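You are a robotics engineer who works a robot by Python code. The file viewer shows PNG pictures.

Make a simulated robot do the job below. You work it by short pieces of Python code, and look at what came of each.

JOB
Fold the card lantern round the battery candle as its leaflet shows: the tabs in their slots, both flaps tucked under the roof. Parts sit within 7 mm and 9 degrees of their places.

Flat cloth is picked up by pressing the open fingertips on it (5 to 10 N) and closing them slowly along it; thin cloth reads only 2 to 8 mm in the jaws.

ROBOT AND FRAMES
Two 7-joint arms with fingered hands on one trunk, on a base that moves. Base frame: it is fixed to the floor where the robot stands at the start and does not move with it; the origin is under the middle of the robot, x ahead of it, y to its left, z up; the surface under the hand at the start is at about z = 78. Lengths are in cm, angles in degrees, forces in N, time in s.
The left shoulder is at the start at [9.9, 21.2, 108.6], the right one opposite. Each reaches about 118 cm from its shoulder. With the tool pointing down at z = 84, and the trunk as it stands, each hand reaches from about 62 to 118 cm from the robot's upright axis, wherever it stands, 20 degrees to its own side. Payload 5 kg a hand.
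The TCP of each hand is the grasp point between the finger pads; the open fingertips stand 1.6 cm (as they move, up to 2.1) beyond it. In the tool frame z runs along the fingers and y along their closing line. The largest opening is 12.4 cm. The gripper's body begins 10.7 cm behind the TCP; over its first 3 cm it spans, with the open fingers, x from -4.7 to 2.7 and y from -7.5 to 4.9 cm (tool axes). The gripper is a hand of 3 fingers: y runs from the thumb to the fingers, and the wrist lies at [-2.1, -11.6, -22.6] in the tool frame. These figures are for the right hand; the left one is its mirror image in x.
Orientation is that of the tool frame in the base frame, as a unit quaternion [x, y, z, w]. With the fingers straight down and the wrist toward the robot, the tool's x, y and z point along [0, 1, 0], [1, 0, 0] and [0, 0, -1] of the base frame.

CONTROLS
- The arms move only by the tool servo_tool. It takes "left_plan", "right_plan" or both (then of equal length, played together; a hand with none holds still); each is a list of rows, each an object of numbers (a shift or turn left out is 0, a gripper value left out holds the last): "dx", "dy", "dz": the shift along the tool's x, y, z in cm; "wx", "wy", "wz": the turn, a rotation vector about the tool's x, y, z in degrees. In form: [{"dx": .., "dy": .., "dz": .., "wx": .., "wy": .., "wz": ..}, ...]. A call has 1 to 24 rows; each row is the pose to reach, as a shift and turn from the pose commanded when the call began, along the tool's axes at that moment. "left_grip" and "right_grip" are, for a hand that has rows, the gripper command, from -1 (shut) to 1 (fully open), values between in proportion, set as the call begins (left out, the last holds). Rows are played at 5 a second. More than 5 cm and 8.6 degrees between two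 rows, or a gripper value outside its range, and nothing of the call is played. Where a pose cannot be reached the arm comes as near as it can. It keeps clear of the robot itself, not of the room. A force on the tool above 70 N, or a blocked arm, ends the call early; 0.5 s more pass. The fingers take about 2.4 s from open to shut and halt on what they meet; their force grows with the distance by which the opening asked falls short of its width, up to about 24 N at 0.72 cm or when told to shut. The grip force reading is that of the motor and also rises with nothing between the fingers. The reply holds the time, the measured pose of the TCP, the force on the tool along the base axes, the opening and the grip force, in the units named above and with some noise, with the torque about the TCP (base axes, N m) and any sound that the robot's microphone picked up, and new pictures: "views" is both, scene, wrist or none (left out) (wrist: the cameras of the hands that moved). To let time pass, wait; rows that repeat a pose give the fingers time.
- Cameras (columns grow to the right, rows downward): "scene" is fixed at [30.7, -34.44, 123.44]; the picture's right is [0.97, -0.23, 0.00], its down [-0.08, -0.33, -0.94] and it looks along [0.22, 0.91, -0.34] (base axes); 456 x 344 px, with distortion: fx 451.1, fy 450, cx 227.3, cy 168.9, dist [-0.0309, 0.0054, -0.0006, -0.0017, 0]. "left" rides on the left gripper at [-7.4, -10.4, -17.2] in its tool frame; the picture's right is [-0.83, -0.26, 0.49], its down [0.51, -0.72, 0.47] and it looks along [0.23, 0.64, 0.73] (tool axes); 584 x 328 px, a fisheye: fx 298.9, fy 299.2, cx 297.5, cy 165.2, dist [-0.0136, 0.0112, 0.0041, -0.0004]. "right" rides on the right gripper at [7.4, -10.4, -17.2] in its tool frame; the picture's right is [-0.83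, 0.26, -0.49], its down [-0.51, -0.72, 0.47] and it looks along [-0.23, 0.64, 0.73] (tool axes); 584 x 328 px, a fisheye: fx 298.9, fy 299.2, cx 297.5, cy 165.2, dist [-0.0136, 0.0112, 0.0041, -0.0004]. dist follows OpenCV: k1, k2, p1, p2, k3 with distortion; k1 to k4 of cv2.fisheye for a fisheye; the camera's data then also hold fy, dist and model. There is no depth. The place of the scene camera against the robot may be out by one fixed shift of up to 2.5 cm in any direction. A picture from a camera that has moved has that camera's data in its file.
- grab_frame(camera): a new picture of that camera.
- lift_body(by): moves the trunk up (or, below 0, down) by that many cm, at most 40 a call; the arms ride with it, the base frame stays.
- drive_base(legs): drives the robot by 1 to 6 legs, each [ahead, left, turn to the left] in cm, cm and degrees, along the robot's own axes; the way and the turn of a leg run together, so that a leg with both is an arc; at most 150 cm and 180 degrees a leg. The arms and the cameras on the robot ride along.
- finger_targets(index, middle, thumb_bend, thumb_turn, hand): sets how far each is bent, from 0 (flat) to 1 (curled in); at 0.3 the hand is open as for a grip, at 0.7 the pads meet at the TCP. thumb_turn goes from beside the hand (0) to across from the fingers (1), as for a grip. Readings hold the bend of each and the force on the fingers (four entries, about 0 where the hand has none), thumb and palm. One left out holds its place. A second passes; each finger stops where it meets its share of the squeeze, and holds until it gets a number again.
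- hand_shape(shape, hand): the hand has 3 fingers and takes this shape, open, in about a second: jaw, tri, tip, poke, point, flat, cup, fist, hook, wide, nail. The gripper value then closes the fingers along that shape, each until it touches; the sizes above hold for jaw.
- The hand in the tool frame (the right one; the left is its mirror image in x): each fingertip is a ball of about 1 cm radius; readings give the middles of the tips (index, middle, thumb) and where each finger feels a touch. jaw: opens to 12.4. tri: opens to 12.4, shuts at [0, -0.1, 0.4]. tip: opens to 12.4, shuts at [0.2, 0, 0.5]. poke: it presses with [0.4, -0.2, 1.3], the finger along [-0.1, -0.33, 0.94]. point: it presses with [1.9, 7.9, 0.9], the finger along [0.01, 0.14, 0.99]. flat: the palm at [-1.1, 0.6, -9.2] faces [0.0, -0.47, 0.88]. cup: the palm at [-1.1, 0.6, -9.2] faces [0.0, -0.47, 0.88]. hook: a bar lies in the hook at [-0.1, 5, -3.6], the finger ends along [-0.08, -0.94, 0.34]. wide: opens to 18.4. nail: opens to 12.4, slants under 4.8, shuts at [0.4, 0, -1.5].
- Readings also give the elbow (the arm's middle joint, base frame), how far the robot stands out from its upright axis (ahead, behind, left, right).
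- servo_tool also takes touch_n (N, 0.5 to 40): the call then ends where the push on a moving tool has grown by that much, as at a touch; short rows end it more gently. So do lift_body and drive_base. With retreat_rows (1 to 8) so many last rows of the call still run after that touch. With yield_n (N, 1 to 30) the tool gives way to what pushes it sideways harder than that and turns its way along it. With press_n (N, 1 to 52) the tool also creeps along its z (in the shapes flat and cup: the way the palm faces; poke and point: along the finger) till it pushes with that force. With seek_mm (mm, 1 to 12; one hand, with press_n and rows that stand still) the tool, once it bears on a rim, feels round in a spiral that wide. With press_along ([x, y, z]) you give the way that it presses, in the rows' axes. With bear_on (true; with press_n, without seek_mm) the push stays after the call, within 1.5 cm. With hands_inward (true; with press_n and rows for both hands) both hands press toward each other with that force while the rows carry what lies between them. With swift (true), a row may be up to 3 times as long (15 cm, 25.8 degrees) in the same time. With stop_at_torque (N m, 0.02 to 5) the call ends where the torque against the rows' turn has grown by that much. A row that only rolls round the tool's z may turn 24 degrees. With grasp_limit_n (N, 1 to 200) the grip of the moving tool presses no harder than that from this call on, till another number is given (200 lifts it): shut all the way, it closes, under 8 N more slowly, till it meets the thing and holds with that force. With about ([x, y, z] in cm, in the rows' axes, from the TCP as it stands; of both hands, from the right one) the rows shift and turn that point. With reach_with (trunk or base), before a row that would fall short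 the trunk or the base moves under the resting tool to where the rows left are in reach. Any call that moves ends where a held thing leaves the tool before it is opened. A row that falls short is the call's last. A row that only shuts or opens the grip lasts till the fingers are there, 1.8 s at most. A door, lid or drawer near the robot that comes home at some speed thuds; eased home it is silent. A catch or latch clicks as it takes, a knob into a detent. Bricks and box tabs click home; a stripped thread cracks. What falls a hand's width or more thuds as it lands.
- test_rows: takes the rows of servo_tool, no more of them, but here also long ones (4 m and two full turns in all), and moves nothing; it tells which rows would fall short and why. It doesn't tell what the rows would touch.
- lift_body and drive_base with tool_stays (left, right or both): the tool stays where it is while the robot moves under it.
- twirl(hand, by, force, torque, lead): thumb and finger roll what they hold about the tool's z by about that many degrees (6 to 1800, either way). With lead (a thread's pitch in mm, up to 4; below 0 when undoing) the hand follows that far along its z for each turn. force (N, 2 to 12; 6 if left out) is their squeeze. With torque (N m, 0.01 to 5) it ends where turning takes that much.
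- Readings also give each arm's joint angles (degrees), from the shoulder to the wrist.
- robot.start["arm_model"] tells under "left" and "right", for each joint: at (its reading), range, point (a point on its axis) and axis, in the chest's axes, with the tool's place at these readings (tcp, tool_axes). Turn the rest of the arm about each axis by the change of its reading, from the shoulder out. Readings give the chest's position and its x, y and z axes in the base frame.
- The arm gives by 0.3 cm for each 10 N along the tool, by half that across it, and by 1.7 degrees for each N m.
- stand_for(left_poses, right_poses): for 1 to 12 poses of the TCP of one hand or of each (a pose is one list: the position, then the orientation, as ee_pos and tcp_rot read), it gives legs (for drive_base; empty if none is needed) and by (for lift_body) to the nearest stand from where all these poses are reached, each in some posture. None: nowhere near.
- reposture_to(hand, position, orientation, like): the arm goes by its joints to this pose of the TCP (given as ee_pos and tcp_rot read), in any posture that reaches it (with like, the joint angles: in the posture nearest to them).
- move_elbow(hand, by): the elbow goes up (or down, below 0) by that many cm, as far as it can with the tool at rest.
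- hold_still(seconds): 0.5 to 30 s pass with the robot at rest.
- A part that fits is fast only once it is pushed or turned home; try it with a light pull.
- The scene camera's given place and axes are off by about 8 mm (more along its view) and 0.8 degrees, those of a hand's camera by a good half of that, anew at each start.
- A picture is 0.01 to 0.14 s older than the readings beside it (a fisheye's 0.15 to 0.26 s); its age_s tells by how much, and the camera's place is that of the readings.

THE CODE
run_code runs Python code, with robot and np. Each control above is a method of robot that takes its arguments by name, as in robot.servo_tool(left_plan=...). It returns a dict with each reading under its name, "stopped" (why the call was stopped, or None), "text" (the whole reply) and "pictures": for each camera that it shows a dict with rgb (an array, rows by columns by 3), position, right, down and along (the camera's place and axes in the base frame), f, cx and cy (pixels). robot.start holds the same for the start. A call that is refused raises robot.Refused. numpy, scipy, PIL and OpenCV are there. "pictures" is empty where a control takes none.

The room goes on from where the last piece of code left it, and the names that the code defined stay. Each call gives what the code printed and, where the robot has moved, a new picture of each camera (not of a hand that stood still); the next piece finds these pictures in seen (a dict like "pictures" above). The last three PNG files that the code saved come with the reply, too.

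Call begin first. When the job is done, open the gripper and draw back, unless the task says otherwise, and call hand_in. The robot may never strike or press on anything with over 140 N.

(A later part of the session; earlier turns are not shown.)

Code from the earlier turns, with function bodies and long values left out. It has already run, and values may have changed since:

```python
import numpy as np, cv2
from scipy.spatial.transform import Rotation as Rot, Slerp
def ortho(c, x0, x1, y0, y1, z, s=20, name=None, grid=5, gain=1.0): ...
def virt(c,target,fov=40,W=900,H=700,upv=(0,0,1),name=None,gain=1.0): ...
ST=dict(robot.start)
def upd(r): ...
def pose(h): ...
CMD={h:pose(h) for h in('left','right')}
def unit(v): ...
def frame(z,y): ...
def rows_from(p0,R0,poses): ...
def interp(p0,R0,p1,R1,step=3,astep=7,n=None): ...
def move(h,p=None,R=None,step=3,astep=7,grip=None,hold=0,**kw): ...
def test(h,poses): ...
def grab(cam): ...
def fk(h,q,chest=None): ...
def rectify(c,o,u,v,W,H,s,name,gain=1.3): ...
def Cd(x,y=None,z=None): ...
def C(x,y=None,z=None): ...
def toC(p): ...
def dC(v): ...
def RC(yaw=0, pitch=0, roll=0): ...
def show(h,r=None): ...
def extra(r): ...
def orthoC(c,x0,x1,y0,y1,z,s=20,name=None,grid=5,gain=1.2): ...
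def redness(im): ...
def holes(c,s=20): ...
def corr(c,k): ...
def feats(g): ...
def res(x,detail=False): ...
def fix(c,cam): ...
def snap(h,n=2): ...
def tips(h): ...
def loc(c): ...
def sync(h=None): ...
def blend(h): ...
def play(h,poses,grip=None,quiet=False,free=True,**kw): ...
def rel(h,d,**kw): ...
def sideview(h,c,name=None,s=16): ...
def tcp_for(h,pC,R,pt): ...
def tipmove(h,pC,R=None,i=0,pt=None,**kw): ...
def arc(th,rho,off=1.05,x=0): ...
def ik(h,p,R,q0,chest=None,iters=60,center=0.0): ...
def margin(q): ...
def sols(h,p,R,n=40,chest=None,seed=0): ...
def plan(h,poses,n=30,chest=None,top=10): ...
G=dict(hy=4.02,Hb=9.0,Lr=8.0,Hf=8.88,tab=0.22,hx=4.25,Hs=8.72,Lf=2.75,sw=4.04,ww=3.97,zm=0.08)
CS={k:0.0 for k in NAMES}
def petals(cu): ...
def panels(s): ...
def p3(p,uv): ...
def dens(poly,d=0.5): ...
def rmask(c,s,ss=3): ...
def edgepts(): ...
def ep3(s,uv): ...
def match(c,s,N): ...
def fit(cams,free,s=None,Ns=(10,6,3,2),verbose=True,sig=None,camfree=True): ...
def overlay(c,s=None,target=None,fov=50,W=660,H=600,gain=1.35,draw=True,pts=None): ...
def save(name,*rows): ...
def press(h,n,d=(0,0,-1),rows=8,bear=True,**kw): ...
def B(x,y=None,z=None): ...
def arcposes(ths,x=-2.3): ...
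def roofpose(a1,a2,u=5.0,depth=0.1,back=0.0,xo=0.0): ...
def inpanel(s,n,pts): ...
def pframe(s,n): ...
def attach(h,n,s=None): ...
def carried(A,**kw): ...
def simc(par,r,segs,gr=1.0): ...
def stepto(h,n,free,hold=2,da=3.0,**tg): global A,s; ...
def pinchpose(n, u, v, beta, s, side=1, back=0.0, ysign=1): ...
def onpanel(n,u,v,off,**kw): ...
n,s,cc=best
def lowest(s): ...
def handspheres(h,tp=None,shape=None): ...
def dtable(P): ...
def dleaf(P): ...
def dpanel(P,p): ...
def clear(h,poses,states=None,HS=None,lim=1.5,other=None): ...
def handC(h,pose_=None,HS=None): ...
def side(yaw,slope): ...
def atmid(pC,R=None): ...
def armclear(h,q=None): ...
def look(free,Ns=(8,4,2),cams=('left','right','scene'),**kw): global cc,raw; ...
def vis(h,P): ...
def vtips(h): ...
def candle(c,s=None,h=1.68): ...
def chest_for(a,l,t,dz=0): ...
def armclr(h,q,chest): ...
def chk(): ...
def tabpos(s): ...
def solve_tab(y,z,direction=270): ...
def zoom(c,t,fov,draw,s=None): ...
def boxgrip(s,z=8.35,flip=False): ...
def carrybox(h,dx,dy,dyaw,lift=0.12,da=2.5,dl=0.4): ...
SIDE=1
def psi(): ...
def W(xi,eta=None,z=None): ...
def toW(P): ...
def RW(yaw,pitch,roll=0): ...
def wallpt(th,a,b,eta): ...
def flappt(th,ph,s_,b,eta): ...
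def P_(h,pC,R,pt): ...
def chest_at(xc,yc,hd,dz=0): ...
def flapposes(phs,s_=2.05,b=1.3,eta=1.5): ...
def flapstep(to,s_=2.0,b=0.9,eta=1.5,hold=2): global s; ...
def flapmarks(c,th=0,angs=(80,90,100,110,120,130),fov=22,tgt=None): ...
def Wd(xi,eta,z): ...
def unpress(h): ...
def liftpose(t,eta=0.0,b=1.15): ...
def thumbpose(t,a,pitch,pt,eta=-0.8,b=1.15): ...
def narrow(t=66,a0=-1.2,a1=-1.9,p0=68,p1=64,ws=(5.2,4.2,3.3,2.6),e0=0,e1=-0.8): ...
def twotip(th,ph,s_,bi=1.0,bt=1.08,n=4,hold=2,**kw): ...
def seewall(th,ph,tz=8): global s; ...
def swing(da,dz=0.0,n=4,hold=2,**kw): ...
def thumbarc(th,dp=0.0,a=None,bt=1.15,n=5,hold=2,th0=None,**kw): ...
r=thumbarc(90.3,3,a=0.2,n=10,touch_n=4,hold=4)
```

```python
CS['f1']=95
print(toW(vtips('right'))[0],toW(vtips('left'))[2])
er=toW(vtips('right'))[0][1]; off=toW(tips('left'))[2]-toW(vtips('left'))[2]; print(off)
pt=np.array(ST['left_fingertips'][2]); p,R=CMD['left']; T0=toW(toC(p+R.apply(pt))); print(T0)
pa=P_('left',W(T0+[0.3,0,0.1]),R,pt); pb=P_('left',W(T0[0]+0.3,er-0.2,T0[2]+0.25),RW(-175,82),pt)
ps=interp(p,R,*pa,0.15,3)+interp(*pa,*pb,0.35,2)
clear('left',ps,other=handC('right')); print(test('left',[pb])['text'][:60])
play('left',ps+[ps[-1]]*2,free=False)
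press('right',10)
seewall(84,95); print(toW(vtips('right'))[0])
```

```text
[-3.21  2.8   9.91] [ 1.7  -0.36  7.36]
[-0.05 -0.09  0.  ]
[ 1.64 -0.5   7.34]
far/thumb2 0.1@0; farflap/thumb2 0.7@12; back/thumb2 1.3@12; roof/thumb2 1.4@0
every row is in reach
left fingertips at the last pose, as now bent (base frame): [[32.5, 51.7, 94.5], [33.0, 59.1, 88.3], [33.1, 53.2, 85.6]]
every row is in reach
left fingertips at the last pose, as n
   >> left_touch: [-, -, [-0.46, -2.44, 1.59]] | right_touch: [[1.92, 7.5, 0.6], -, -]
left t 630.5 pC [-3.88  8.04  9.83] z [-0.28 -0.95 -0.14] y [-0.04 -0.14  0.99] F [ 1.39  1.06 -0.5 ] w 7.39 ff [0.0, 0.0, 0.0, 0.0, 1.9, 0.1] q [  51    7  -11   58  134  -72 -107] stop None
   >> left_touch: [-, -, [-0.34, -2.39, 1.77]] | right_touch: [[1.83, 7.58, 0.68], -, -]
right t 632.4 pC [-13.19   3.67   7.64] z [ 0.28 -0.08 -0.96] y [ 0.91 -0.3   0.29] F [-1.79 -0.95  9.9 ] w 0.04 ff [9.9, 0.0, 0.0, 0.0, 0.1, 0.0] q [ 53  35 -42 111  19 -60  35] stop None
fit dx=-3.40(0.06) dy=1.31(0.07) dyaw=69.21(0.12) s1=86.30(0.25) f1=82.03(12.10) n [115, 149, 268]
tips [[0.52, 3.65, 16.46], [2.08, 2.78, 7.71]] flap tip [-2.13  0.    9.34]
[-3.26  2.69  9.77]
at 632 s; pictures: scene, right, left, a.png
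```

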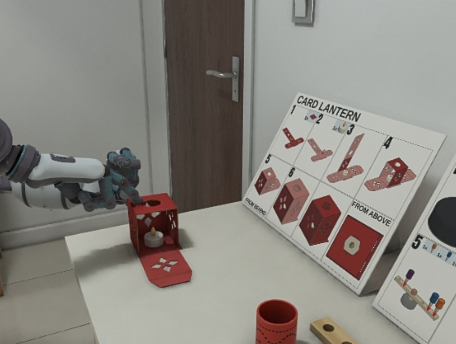

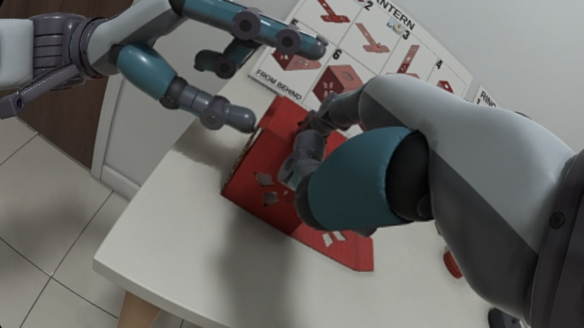

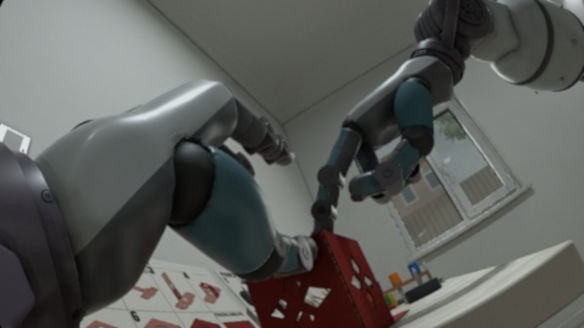

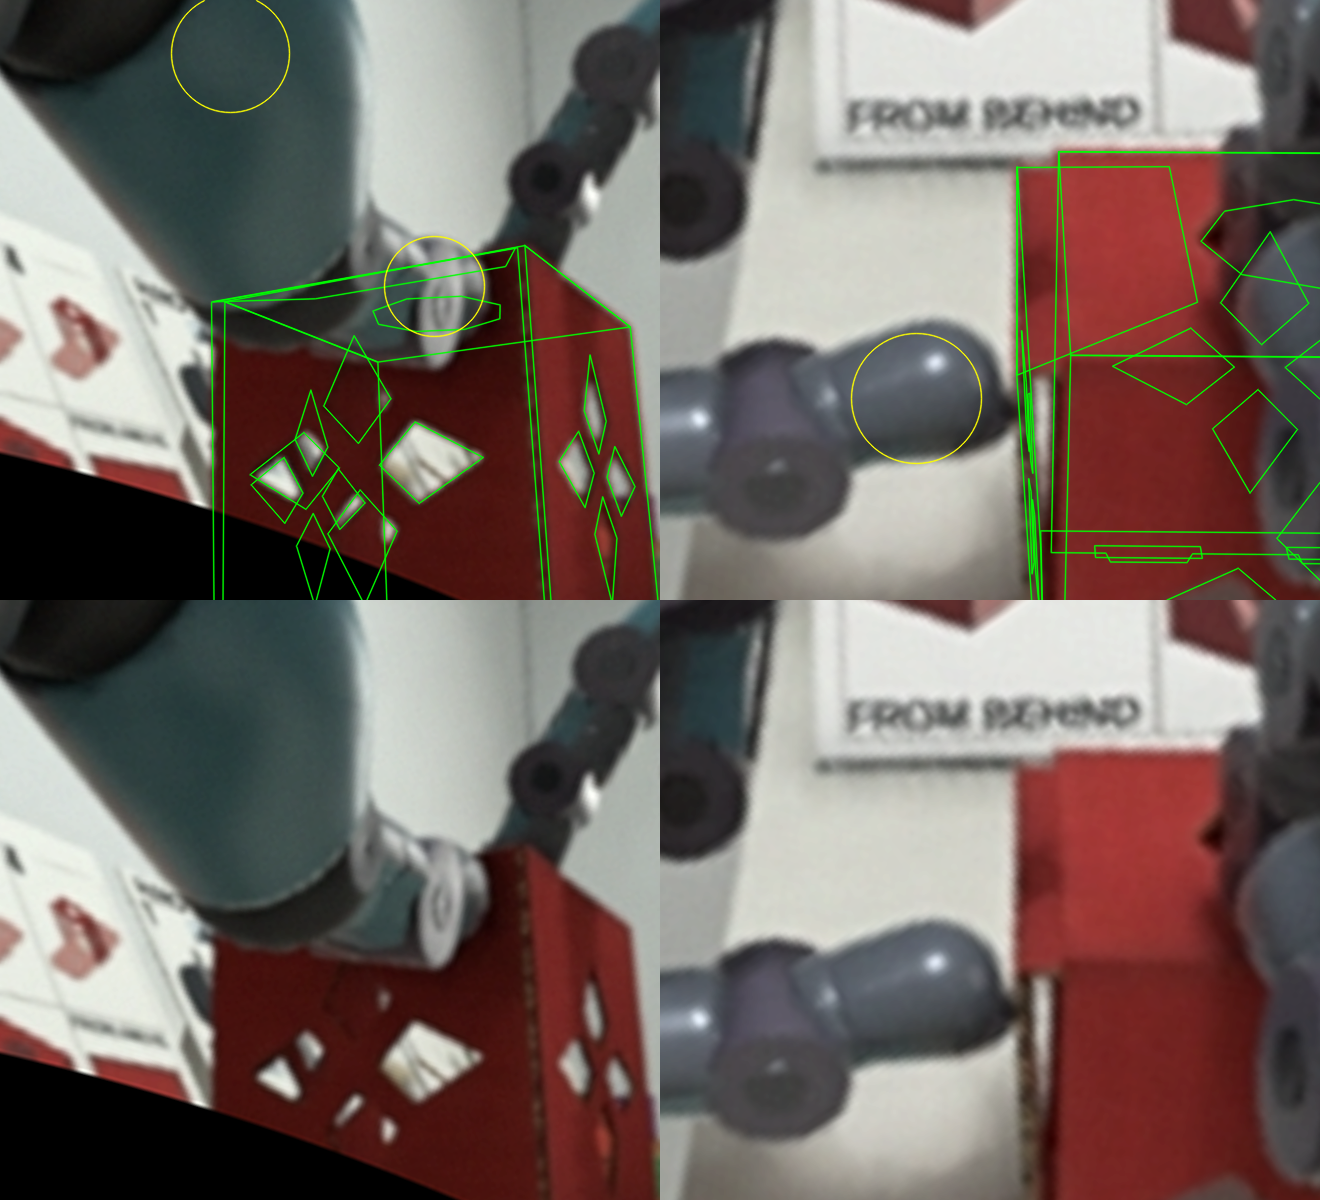

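```python
CS['f1']=95
def pushin(n=5,d=0.18,fmax=7):
    for i in range(n):
        p,R=CMD['left']; v=Cd(W(-d,0,0)-W(0,0,0))
        r=play('left',[(p+v*0.5,R),(p+v,R),(p+v,R),(p+v,R)],free=False,quiet=True)
        snd=[l for l in r['text'].split('\n') if 'click' in l or 'sound' in l or 'heard' in l]
        print(i,toW(tips('left'))[2].round(2),'thumb',ST['left_finger forces'][4],'FL',dC(ST['left_wrist_force']).round(1),'FR',dC(ST['right_wrist_force']).round(1),snd)
        if snd or ST['left_finger forces'][4]>fmax or r['stopped']: break
pushin(5)
seewall(88,95); CS['f1']=95
```

```text
0 [1.76 2.68 7.7 ] thumb 2.7 FL [0.9 2.2 0.4] FR [-1.  -0.4  9.3] []
1 [1.73 2.7  7.73] thumb 4.0 FL [2.2 3.8 0.6] FR [-2.6 -1.8 10.4] []
2 [1.67 2.83 7.77] thumb 5.6 FL [2.3 4.8 0.2] FR [-2.2 -2.1  9.9] []
3 [1.46 2.73 7.89] thumb 6.5 FL [2.8 6.8 1. ] FR [-1.7 -4.2  9.5] []
4 [1.24 2.74 7.79] thumb 7.5 FL [2.5 6.2 0.4] FR [-2.4 -3.8  9.2] []
fit dx=-3.44(0.06) dy=1.11(0.07) dyaw=70.29(0.12) s1=87.97(0.28) f1=95.00(40.00) n [113, 127, 265]
tips [[0.03, 3.53, 16.46], [1.57, 2.68, 7.73]] flap tip [-2.44 -0.    8.65]
at 637 s; pictures: scene, right, left, a.png
```

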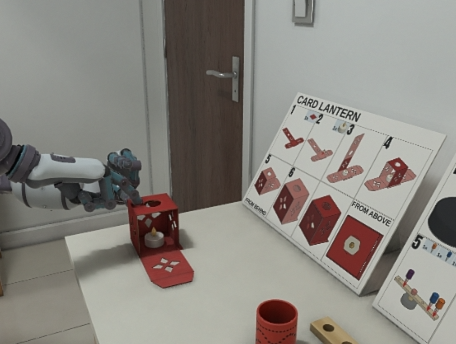

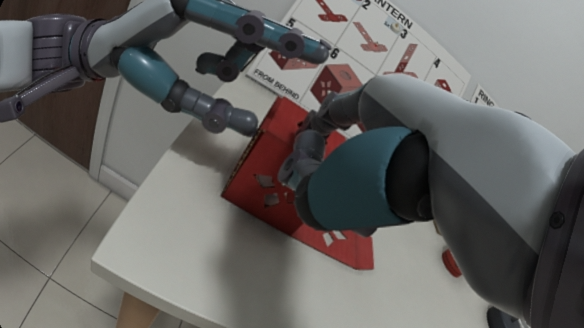

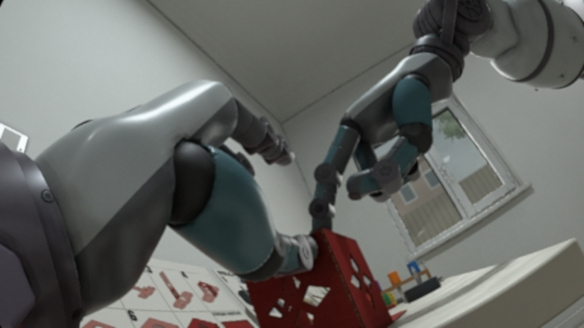

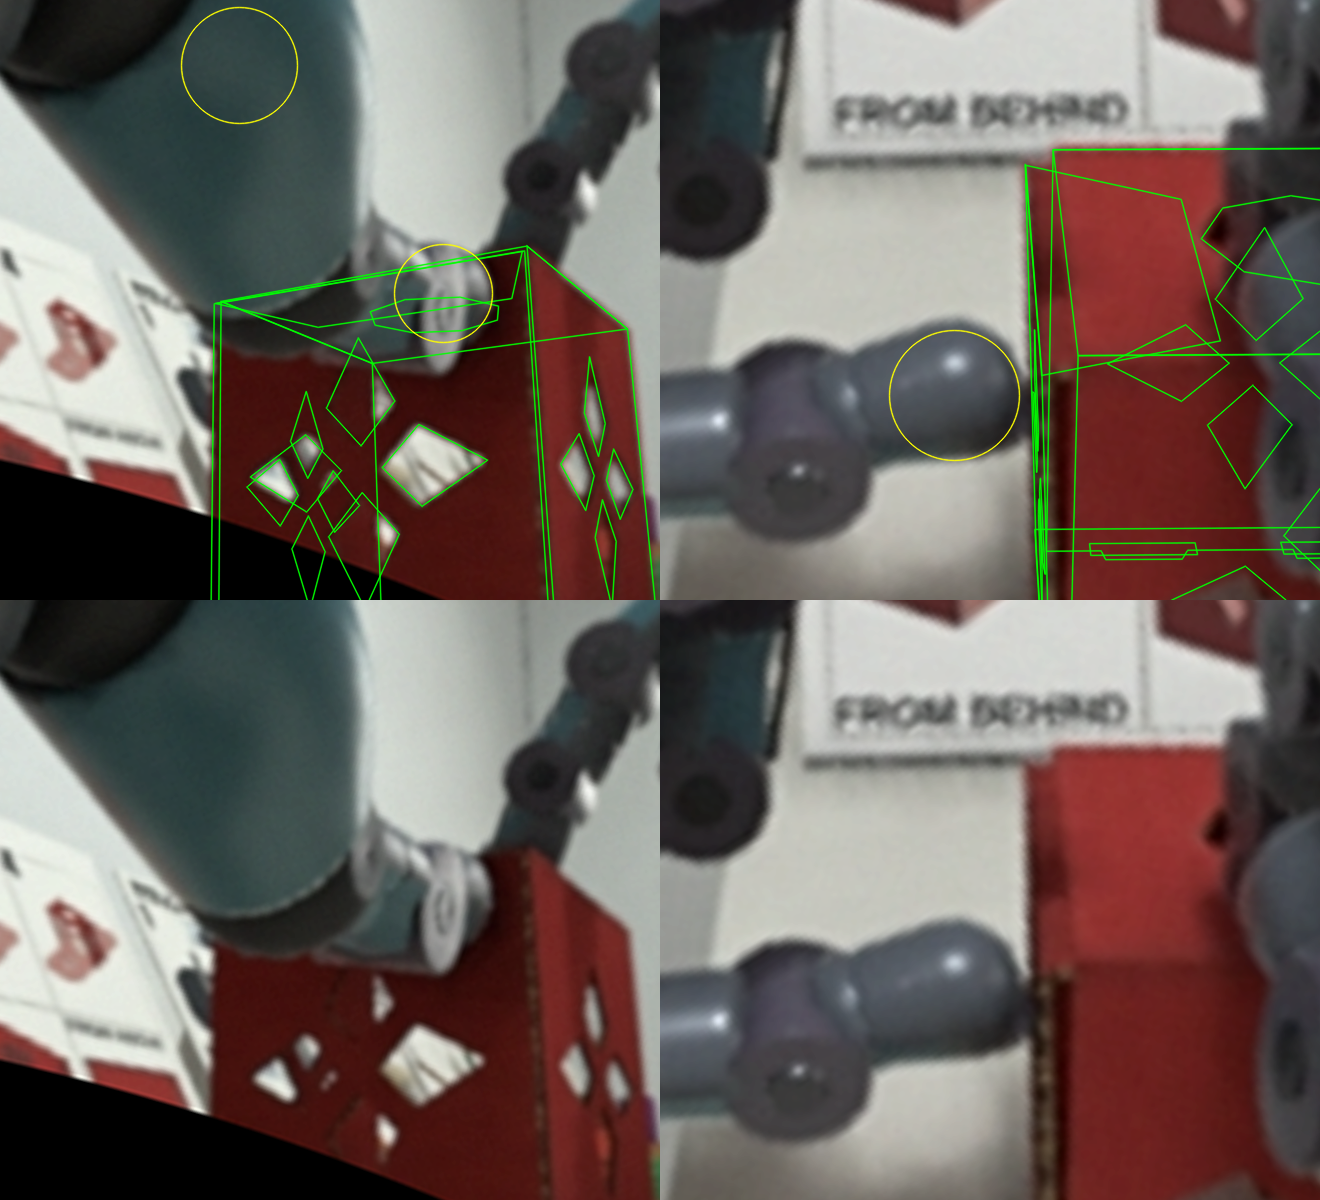

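```python
pushin(3,d=-0.25)
seewall(87,95); CS['f1']=95
```

```text
0 [1.46 2.63 7.87] thumb 3.7 FL [ 1.2  2.8 -0.6] FR [-3.4 -4.   9.5] []
1 [1.78 2.66 7.9 ] thumb 1.0 FL [-0.4  1.1 -0.5] FR [-2.1 -3.6 10.7] []
2 [2.02 2.63 7.93] thumb 0.1 FL [ 0.2  0.2 -0.3] FR [-1.5 -2.3 10.2] []
fit dx=-3.34(0.06) dy=1.27(0.07) dyaw=70.18(0.12) s1=87.57(0.27) f1=71.24(1.16) n [114, 145, 268]
tips [[0.34, 3.34, 16.54], [1.91, 2.52, 7.88]] flap tip [-2.19  0.    9.79]
at 640 s; pictures: scene, right, left, a.png
```

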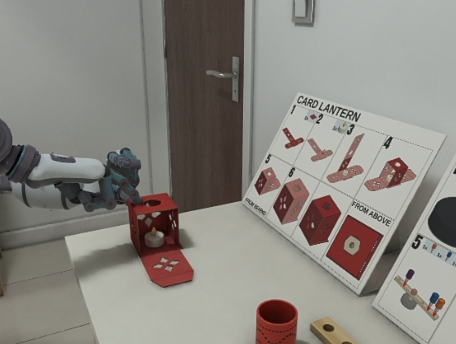

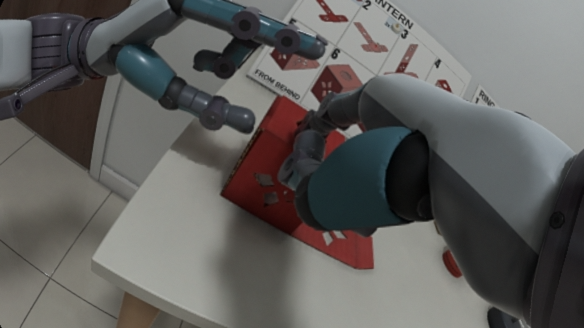

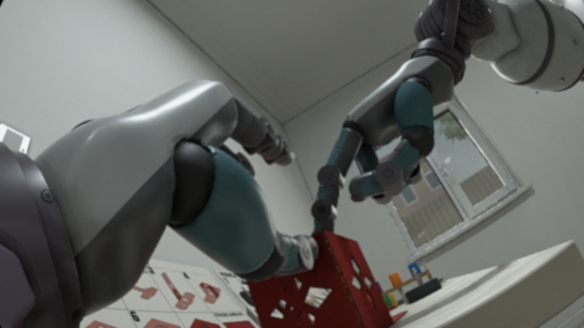

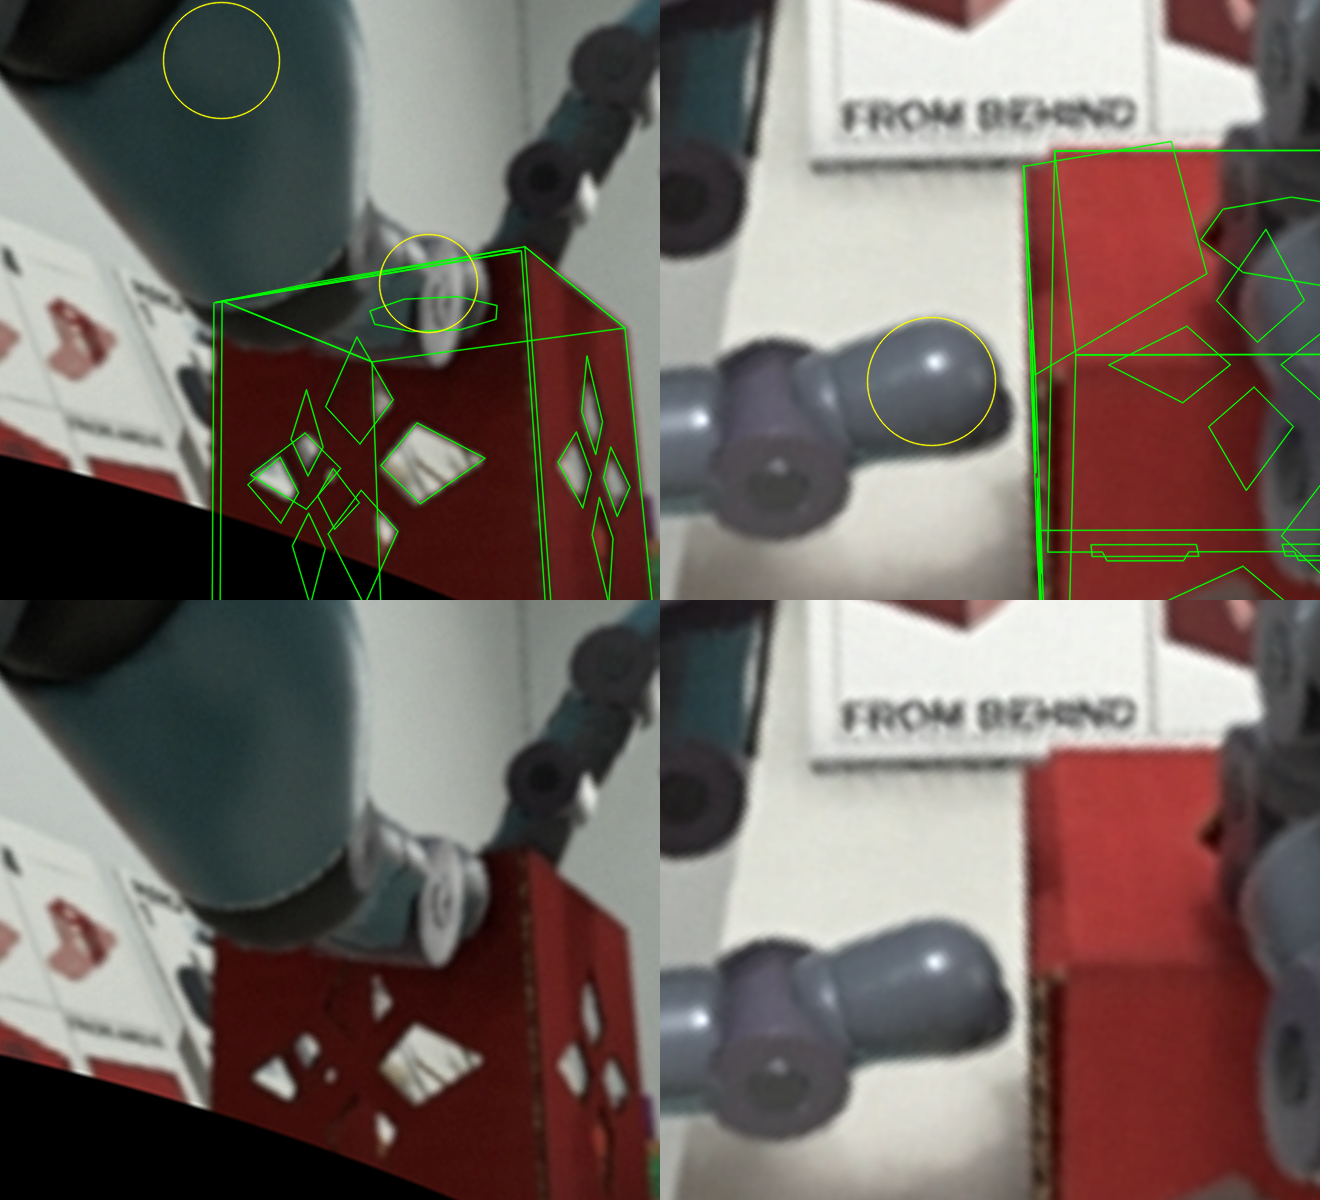

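```python
unpress('right'); show('right')
rel('right',[0,0,3],step=0.8,hold=1,quiet=True)
upd(robot.hold_still(seconds=2))
s=look(['dx','dy','dyaw','s1','a1','a2','a3'],Ns=(6,3,2),f1=95); CS.update(s)
print(ST['left_finger forces'],toW(vtips('left'))[2])
save('a.png',[overlay(cc[0],s,target=W(1.5,0,6),fov=35,pts=vtips('left')),overlay(cc[1],s,target=W(-1,0,7),fov=28,pts=vtips('left'))],[overlay(cc[2],s,target=W(-4,0,5),fov=12,draw=False),overlay(cc[1],s,target=W(-1,0,7),fov=28,draw=False)])
```

```text
right t 643.2 pC [-13.49   3.65   9.05] z [ 0.25 -0.08 -0.97] y [ 0.92 -0.3   0.26] F [-0.31  0.06 -0.6 ] w 0.01 ff [0.0, 0.0, 0.0, 0.0, 0.0, 0.0] q [ 54  35 -42 111  21 -63  34] stop None
fit dx=-3.37(0.06) dy=1.29(0.07) dyaw=70.17(0.12) s1=87.84(0.27) a1=90.88(0.24) a2=89.11(0.26) a3=91.76(0.55) n [114, 168, 280]
[0.0, 0.0, 0.0, 0.0, 0.1, 0.1] [1.98 2.52 7.95]
at 646 s; pictures: scene, right, a.png
```

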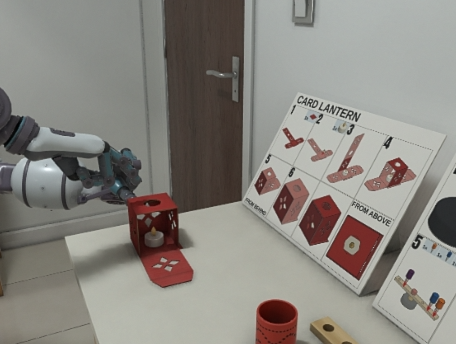

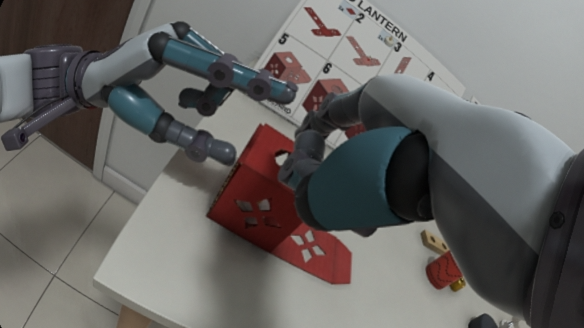

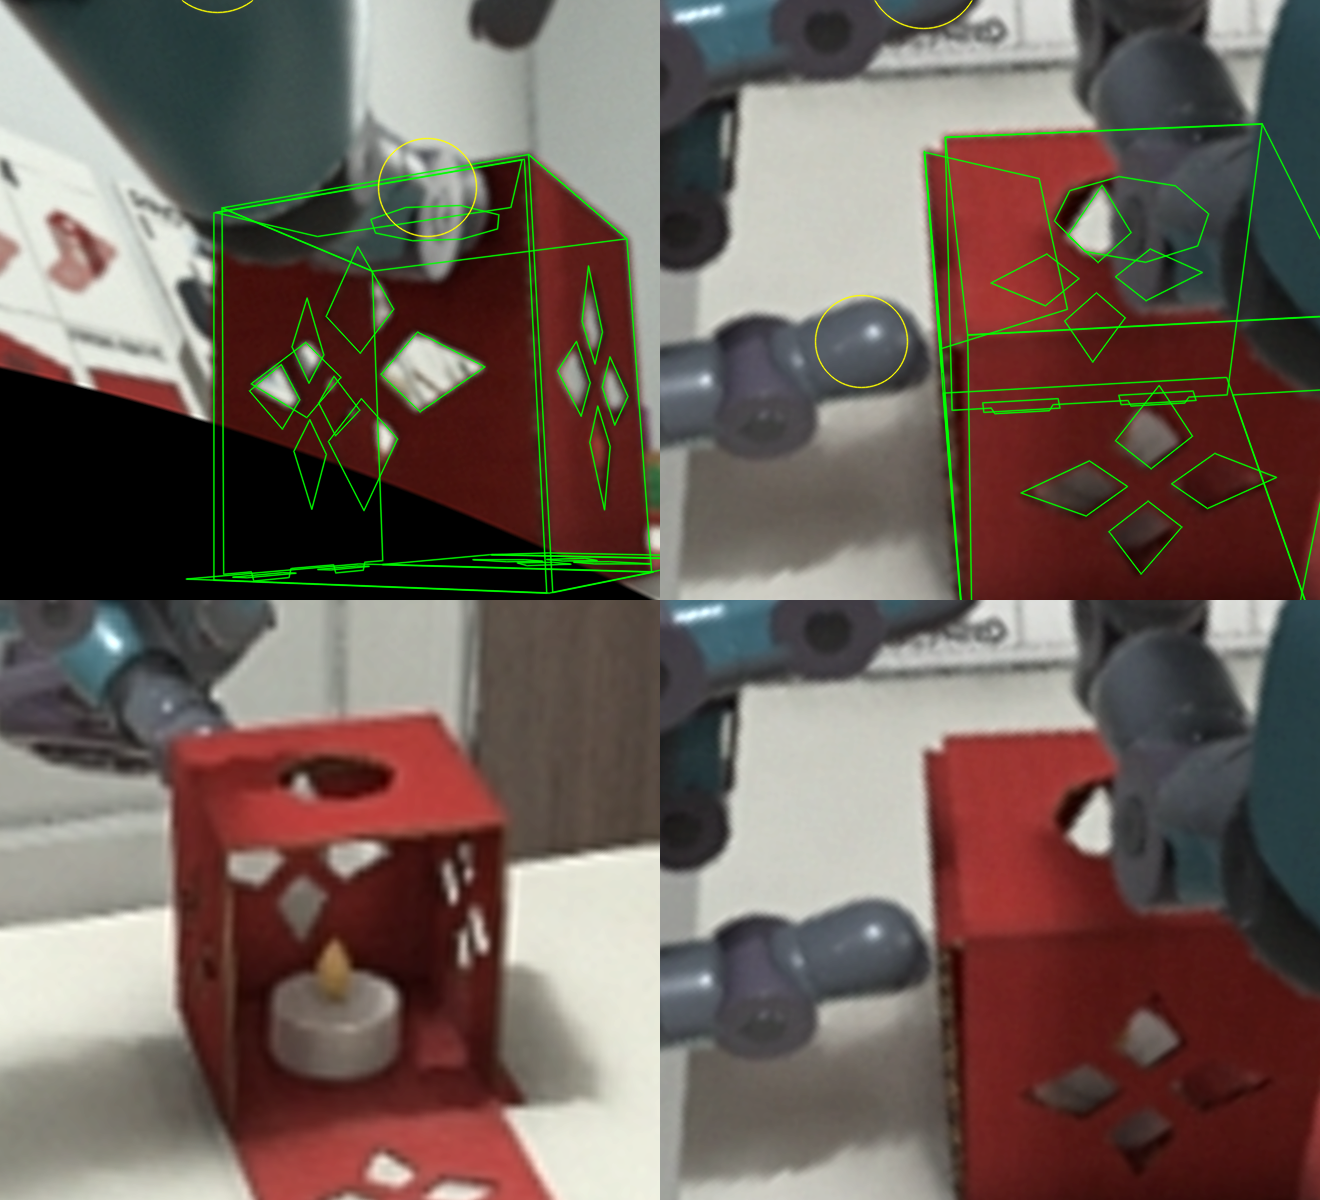

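```python
rel('left',W(4,0,1)-W(0,0,0),step=1,hold=0,quiet=True)
rel('right',W(-1,11,3)-W(0,0,0),step=2.5,hold=0,quiet=True); show('right')
rel('left',W(2,0,9)-W(0,0,0),step=2.5,hold=0,quiet=True)
r=upd(robot.hand_shape(shape='jaw',hand='left'))
Rj=RW(180,4.3); pj=C(W(-3.93,0,8.75)); pu=C(W(-3.93,0,15))
ps=interp(*CMD['left'],pu,Rj,3,7)
HSj=handspheres('left',[[-0.9,7.1,0.4],[1.6,7.2,0.5],[0,-7.2,0.2]])
clear('left',ps+interp(pu,Rj,pj,Rj,1,5),HS=HSj,other=handC('right'),lim=3)
print(test('left',[(pu,Rj),(pj,Rj)])['text'][:200])
```

```text
right t 649.4 pC [-23.93   6.28  15.22] z [ 0.25 -0.08 -0.96] y [ 0.92 -0.3   0.26] F [-0.79  0.44 -0.5 ] w 0.01 ff [0.1, 0.0, 0.1, 0.0, 0.1, 0.0] q [ 49  44 -37 129  24 -70  39] stop None
roof/index2 1.7@18; far/thumb2 1.8@17; farflap/thumb2 1.8@17; roof/middle2 1.8@18; roof/thumb2 2.3@17; roof/index1 2.5@18; far/thumb1 2.6@18; farflap/thumb1 2.6@18; front/middle2 2.7@18; roof/middle1 2.7@18; back/index2 3.0@18; roof/thumb1 3.0@18
every row is in reach
left fingertips at the last pose, as now bent (base frame): [[36.8, 40.7, 86.9], [39.1, 41.4, 86.8], [35.4, 54.8, 85.9]]
every row is in reach
left fingertips at the last pose, as now bent (base frame): [[36.8, 40.7, 86.9], [39.1, 41.4, 86.8], [35.4, 54.8, 85.9]]
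at 652 s; pictures: scene, right, left
```

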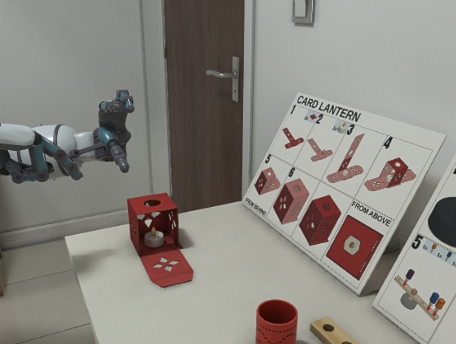

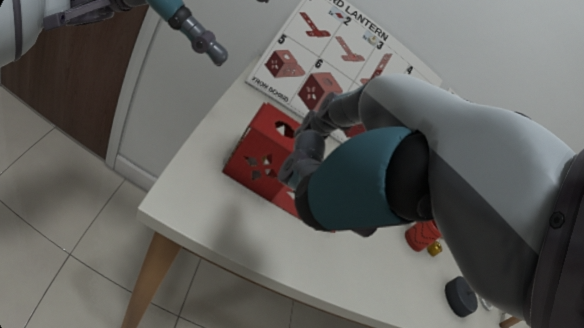

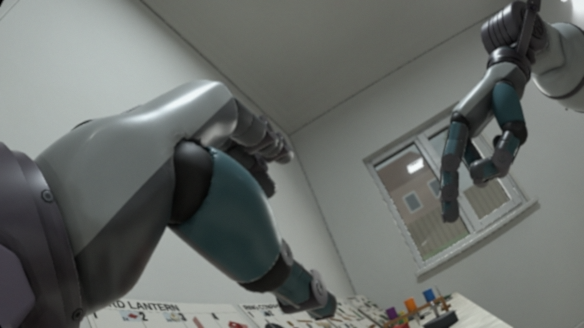

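```python
play('left',ps+[ps[-1]],grip=1.0)
move('left',pj,Rj,step=1.2,hold=2,touch_n=4)
s=look(['dx','dy','dyaw','s1'],Ns=(6,3,2),f1=95); CS.update(s)
print(toW(vtips('left')).round(2))
save('a.png',[overlay(cc[0],s,target=W(-3,0,7),fov=45,pts=vtips('left')),overlay(cc[1],s,target=W(-4,0,7),fov=30,pts=vtips('left'))],[overlay(cc[2],s,target=W(-4,0,6),fov=14,pts=vtips('left')),overlay(cc[0],s,target=W(-1,0,7),fov=28,draw=False)])
```

```text
left t 654.8 pC [-3.28  1.42 14.95] z [-0.02 -0.07 -1.  ] y [-0.34 -0.94  0.07] F [ 0.83 -1.38  0.4 ] w 12.3 ff [0.1, 0.0, 0.0, 0.1, 0.0, 0.0] q [ 86  20 -57  71  81 -67 -37] stop None
left t 657.9 pC [-3.39  1.69  8.83] z [-0.03 -0.06 -1.  ] y [-0.34 -0.94  0.07] F [ 0.86  0.32 -0.6 ] w 12.3 ff [0.1, 0.0, 0.0, 0.0, 0.1, 0.1] q [ 82  19 -57  68  80 -64 -41] stop None
fit dx=-3.23(0.06) dy=1.42(0.07) dyaw=70.02(0.12) s1=88.24(0.28) n [110, 140, 210]
[[-11.01   1.18   8.89]
 [-11.23  -1.19   8.84]
 [  3.11   0.26   8.11]]
at 658 s; pictures: scene, left, a.png
```

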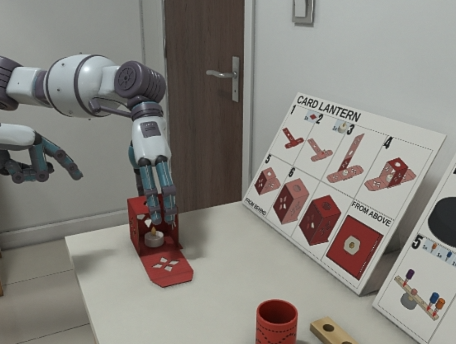

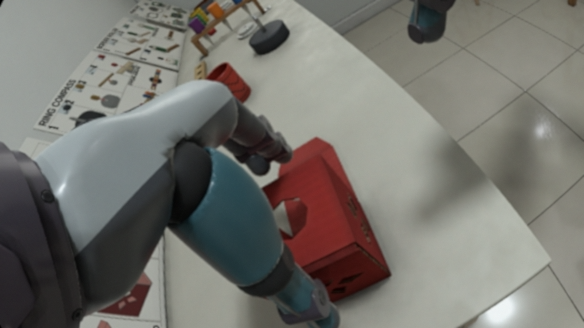

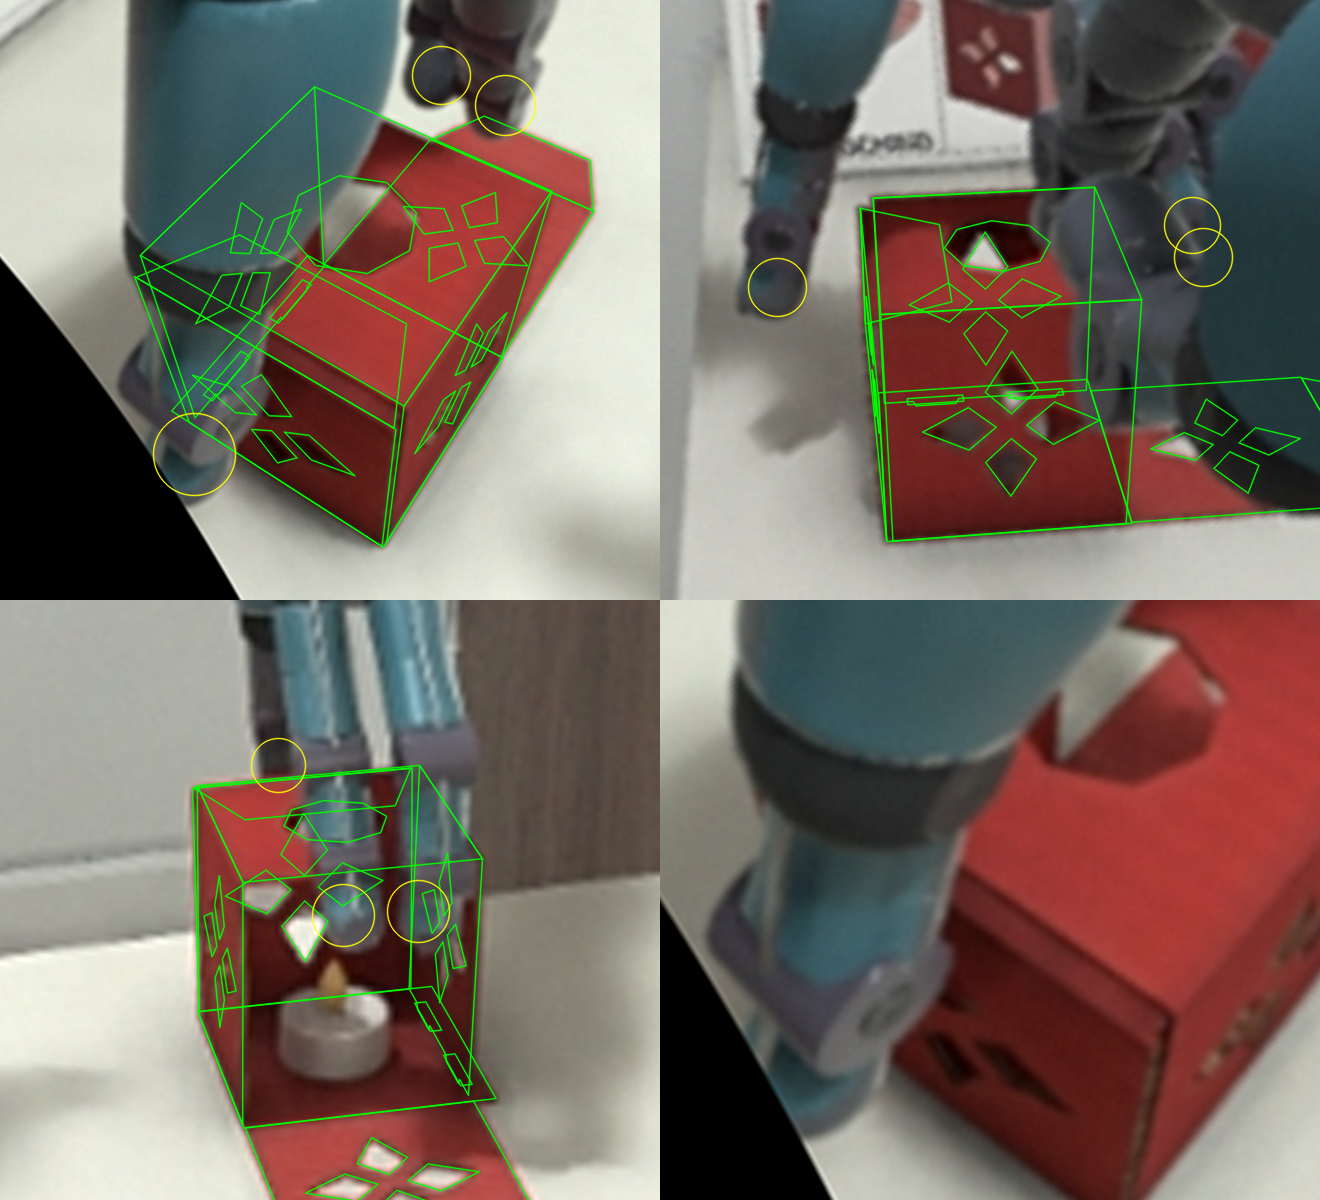

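```python
rel('left',[0,0,-0.2],hold=1,quiet=True)
def squeeze(h,n,rows=10,grip=-1.0):
    r=play(h,[CMD[h]]*rows,grip=grip,grasp_limit_n=n,free=False,quiet=True)
    snd=[l for l in r['text'].split('\n') if 'click' in l or 'sound' in l or 'heard' in l]
    print(n,'w',ST[h+'_gripper_width'],'ff',ST[h+'_finger forces'],'F',dC(ST[h+'_wrist_force']).round(1),ST[h+'_touch'],snd); return snd
squeeze('left',200,rows=6,grip=0.62)
squeeze('left',6,rows=14)
s=look(['dx','dy','dyaw','s1','dz','rx','ry'],Ns=(6,3,2),f1=95)
print(toW(vtips('left')).round(2))
def pinchview(s):
    save('a.png',[overlay(cc[0],s,target=W(-3,0,7),fov=45,pts=vtips('left')),overlay(cc[1],s,target=W(-2,0,7),fov=22,draw=False)],[overlay(cc[2],s,target=W(-4,0,6),fov=14,pts=vtips('left')),overlay(cc[0],s,target=W(-1,1.5,7),fov=24,draw=False)])
pinchview(s)
```

```text
200 w 9.81 ff [2.5, 0.0, 0.0, 0.0, 2.7, 0.0] F [-0.7 -0.4  0.3] [[-0.86, 4.59, -0.25], None, [-0.03, -4.02, 0.5]] []
6 w 7.64 ff [4.0, 0.0, 0.1, 0.0, 4.4, 0.0] F [-0.6  0.4  0.2] [[-0.95, 4.04, -0.33], None, [-0.01, -4.4, 0.42]] []
fit dx=-3.33(0.07) dy=1.49(0.09) dyaw=70.36(0.14) s1=90.60(0.29) dz=0.14(0.07) rx=0.51(0.28) ry=1.54(0.18) n [111, 163, 195]
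[[-8.56  0.99  8.36]
 [-8.81 -1.29  8.47]
 [ 1.11  0.15  7.87]]
at 665 s; pictures: scene, left, a.png
```

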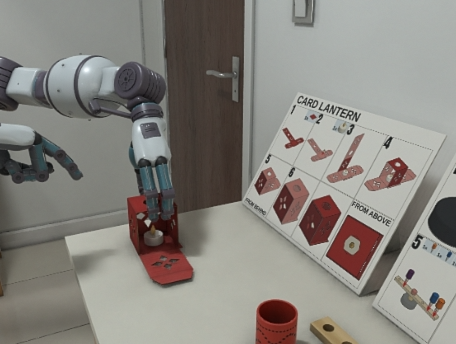

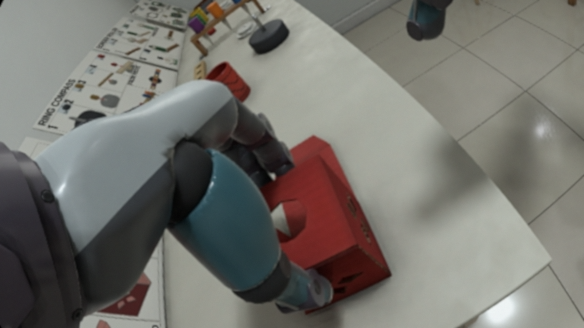

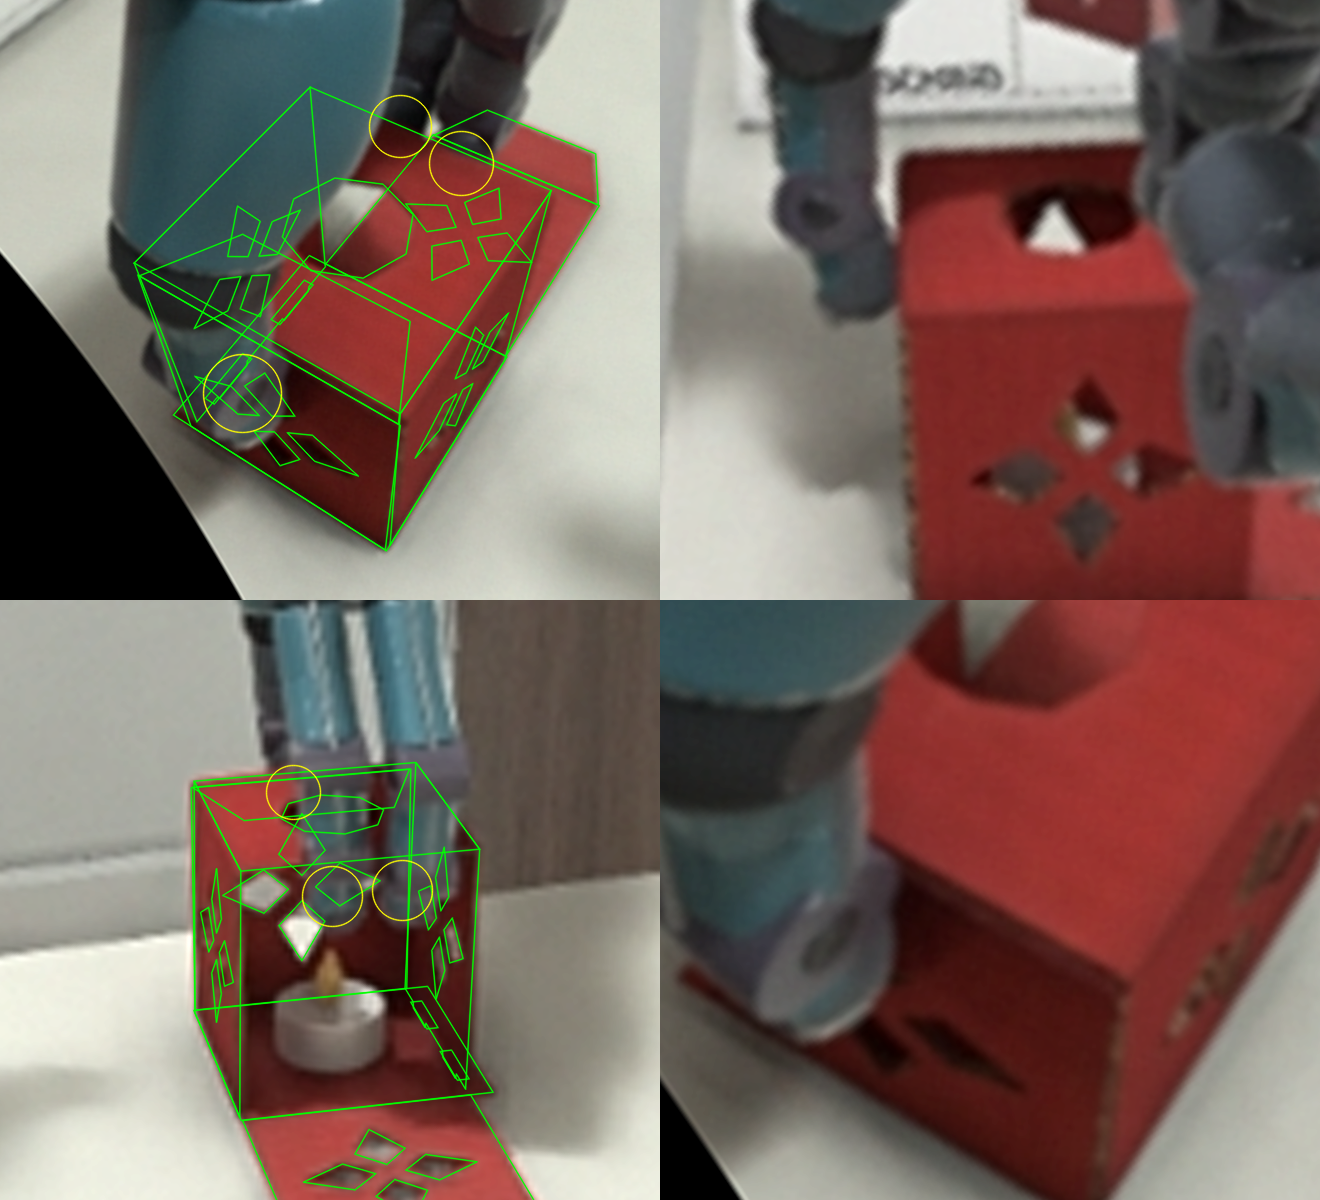

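```python
print([ (k,v) for k,v in ST.items() if 'allow' in k or 'sound' in k])
play('left',[CMD['left']]*8,grip=0.9,free=False,quiet=True)
rel('left',[0,0,5],step=1,hold=1,quiet=True)
upd(robot.hold_still(seconds=2))
s=look(['dx','dy','dyaw','s1','a1','a2','a3','s2'],Ns=(6,3,2),f1=95); CS.update(s)
save('a.png',[overlay(cc[0],s,target=W(-3,0,7),fov=40),overlay(cc[1],s,target=W(-2,0,7),fov=22,draw=False)],[overlay(cc[2],s,target=W(-4,0,5),fov=14,draw=False),candle(cc[2],s)[:600,:660] if candle(cc[2],s).shape[:2]==(600,660) else cv2.resize(candle(cc[2],s),(660,600))])
for yw in (-200,-180,-160,-140,-20,0,20,40,60):
    t_=robot.test_rows(left_plan=rows_from(*CMD['left'],interp(*CMD['left'],C(CS['dx'],CS['dy'],8.35),RC(yw),20,30)))['text']; print(yw,t_[:150].replace('\n',' | '))
```

```text
[("left joints allow a turn about the tool's z of", [60.0, -200.0]), ("right joints allow a turn about the tool's z of", [110.0, -240.0])]
fit dx=-3.45(0.07) dy=1.35(0.08) dyaw=67.89(0.12) s1=90.23(0.30) a1=90.59(0.28) a2=89.63(0.30) a3=90.60(0.54) s2=-0.22(0.28) n [129, 147, 242]
-200 left hand would fall short: row 3, 4 (row 3: the arm is stretched; short by 0.3 cm and 4.0 degrees; the last pose is in reach with the trunk moved by 
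-180 left hand would fall short: row 3 (row 3: the arm is stretched; short by 0.7 cm and 8.0 degrees; the last pose is in reach with the trunk moved by -5.
-160 every row is in reach | left fingertips at the last pose, as now bent (base frame): [[31.4, 43.0, 85.9], [33.3, 41.3, 85.9], [41.0, 52.8, 86.1]]
-140 every row is in reach | left fingertips at the last pose, as now bent (base frame): [[33.2, 41.5, 85.9], [35.6, 40.6, 85.9], [38.9, 54.0, 86.1]]
-20 every row is in reach | left fingertips at the last pose, as now bent (base frame): [[43.3, 47.7, 85.9], [42.9, 50.2, 85.9], [29.7, 46.4, 86.1]]
0 every row is in reach | left fingertips at the last pose, as now bent (base frame): [[42.9, 50.1, 85.9], [41.6, 52.2, 85.9], [30.5, 44.2, 86.1]]
20 every row is in reach | left fingertips at the last pose, as now bent (base frame): [[41.6, 52.1, 85.9], [39.7, 53.7, 85.9], [32.0, 42.3, 86.1]]
40 every row is in reach | left fingertips at the last pose, as now bent (base frame): [[39.8, 53.6, 85.9], [37.4, 54.5, 85.9], [34.0, 41.1, 86.1]]
60 every row is in reach | left fingertips at the last pose, as now bent (base frame): [[37.5, 54.3, 85.9], [35.0, 54.4, 85.9], [36.4, 40.6, 86.1]]
at 671 s; pictures: scene, left, a.png
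```

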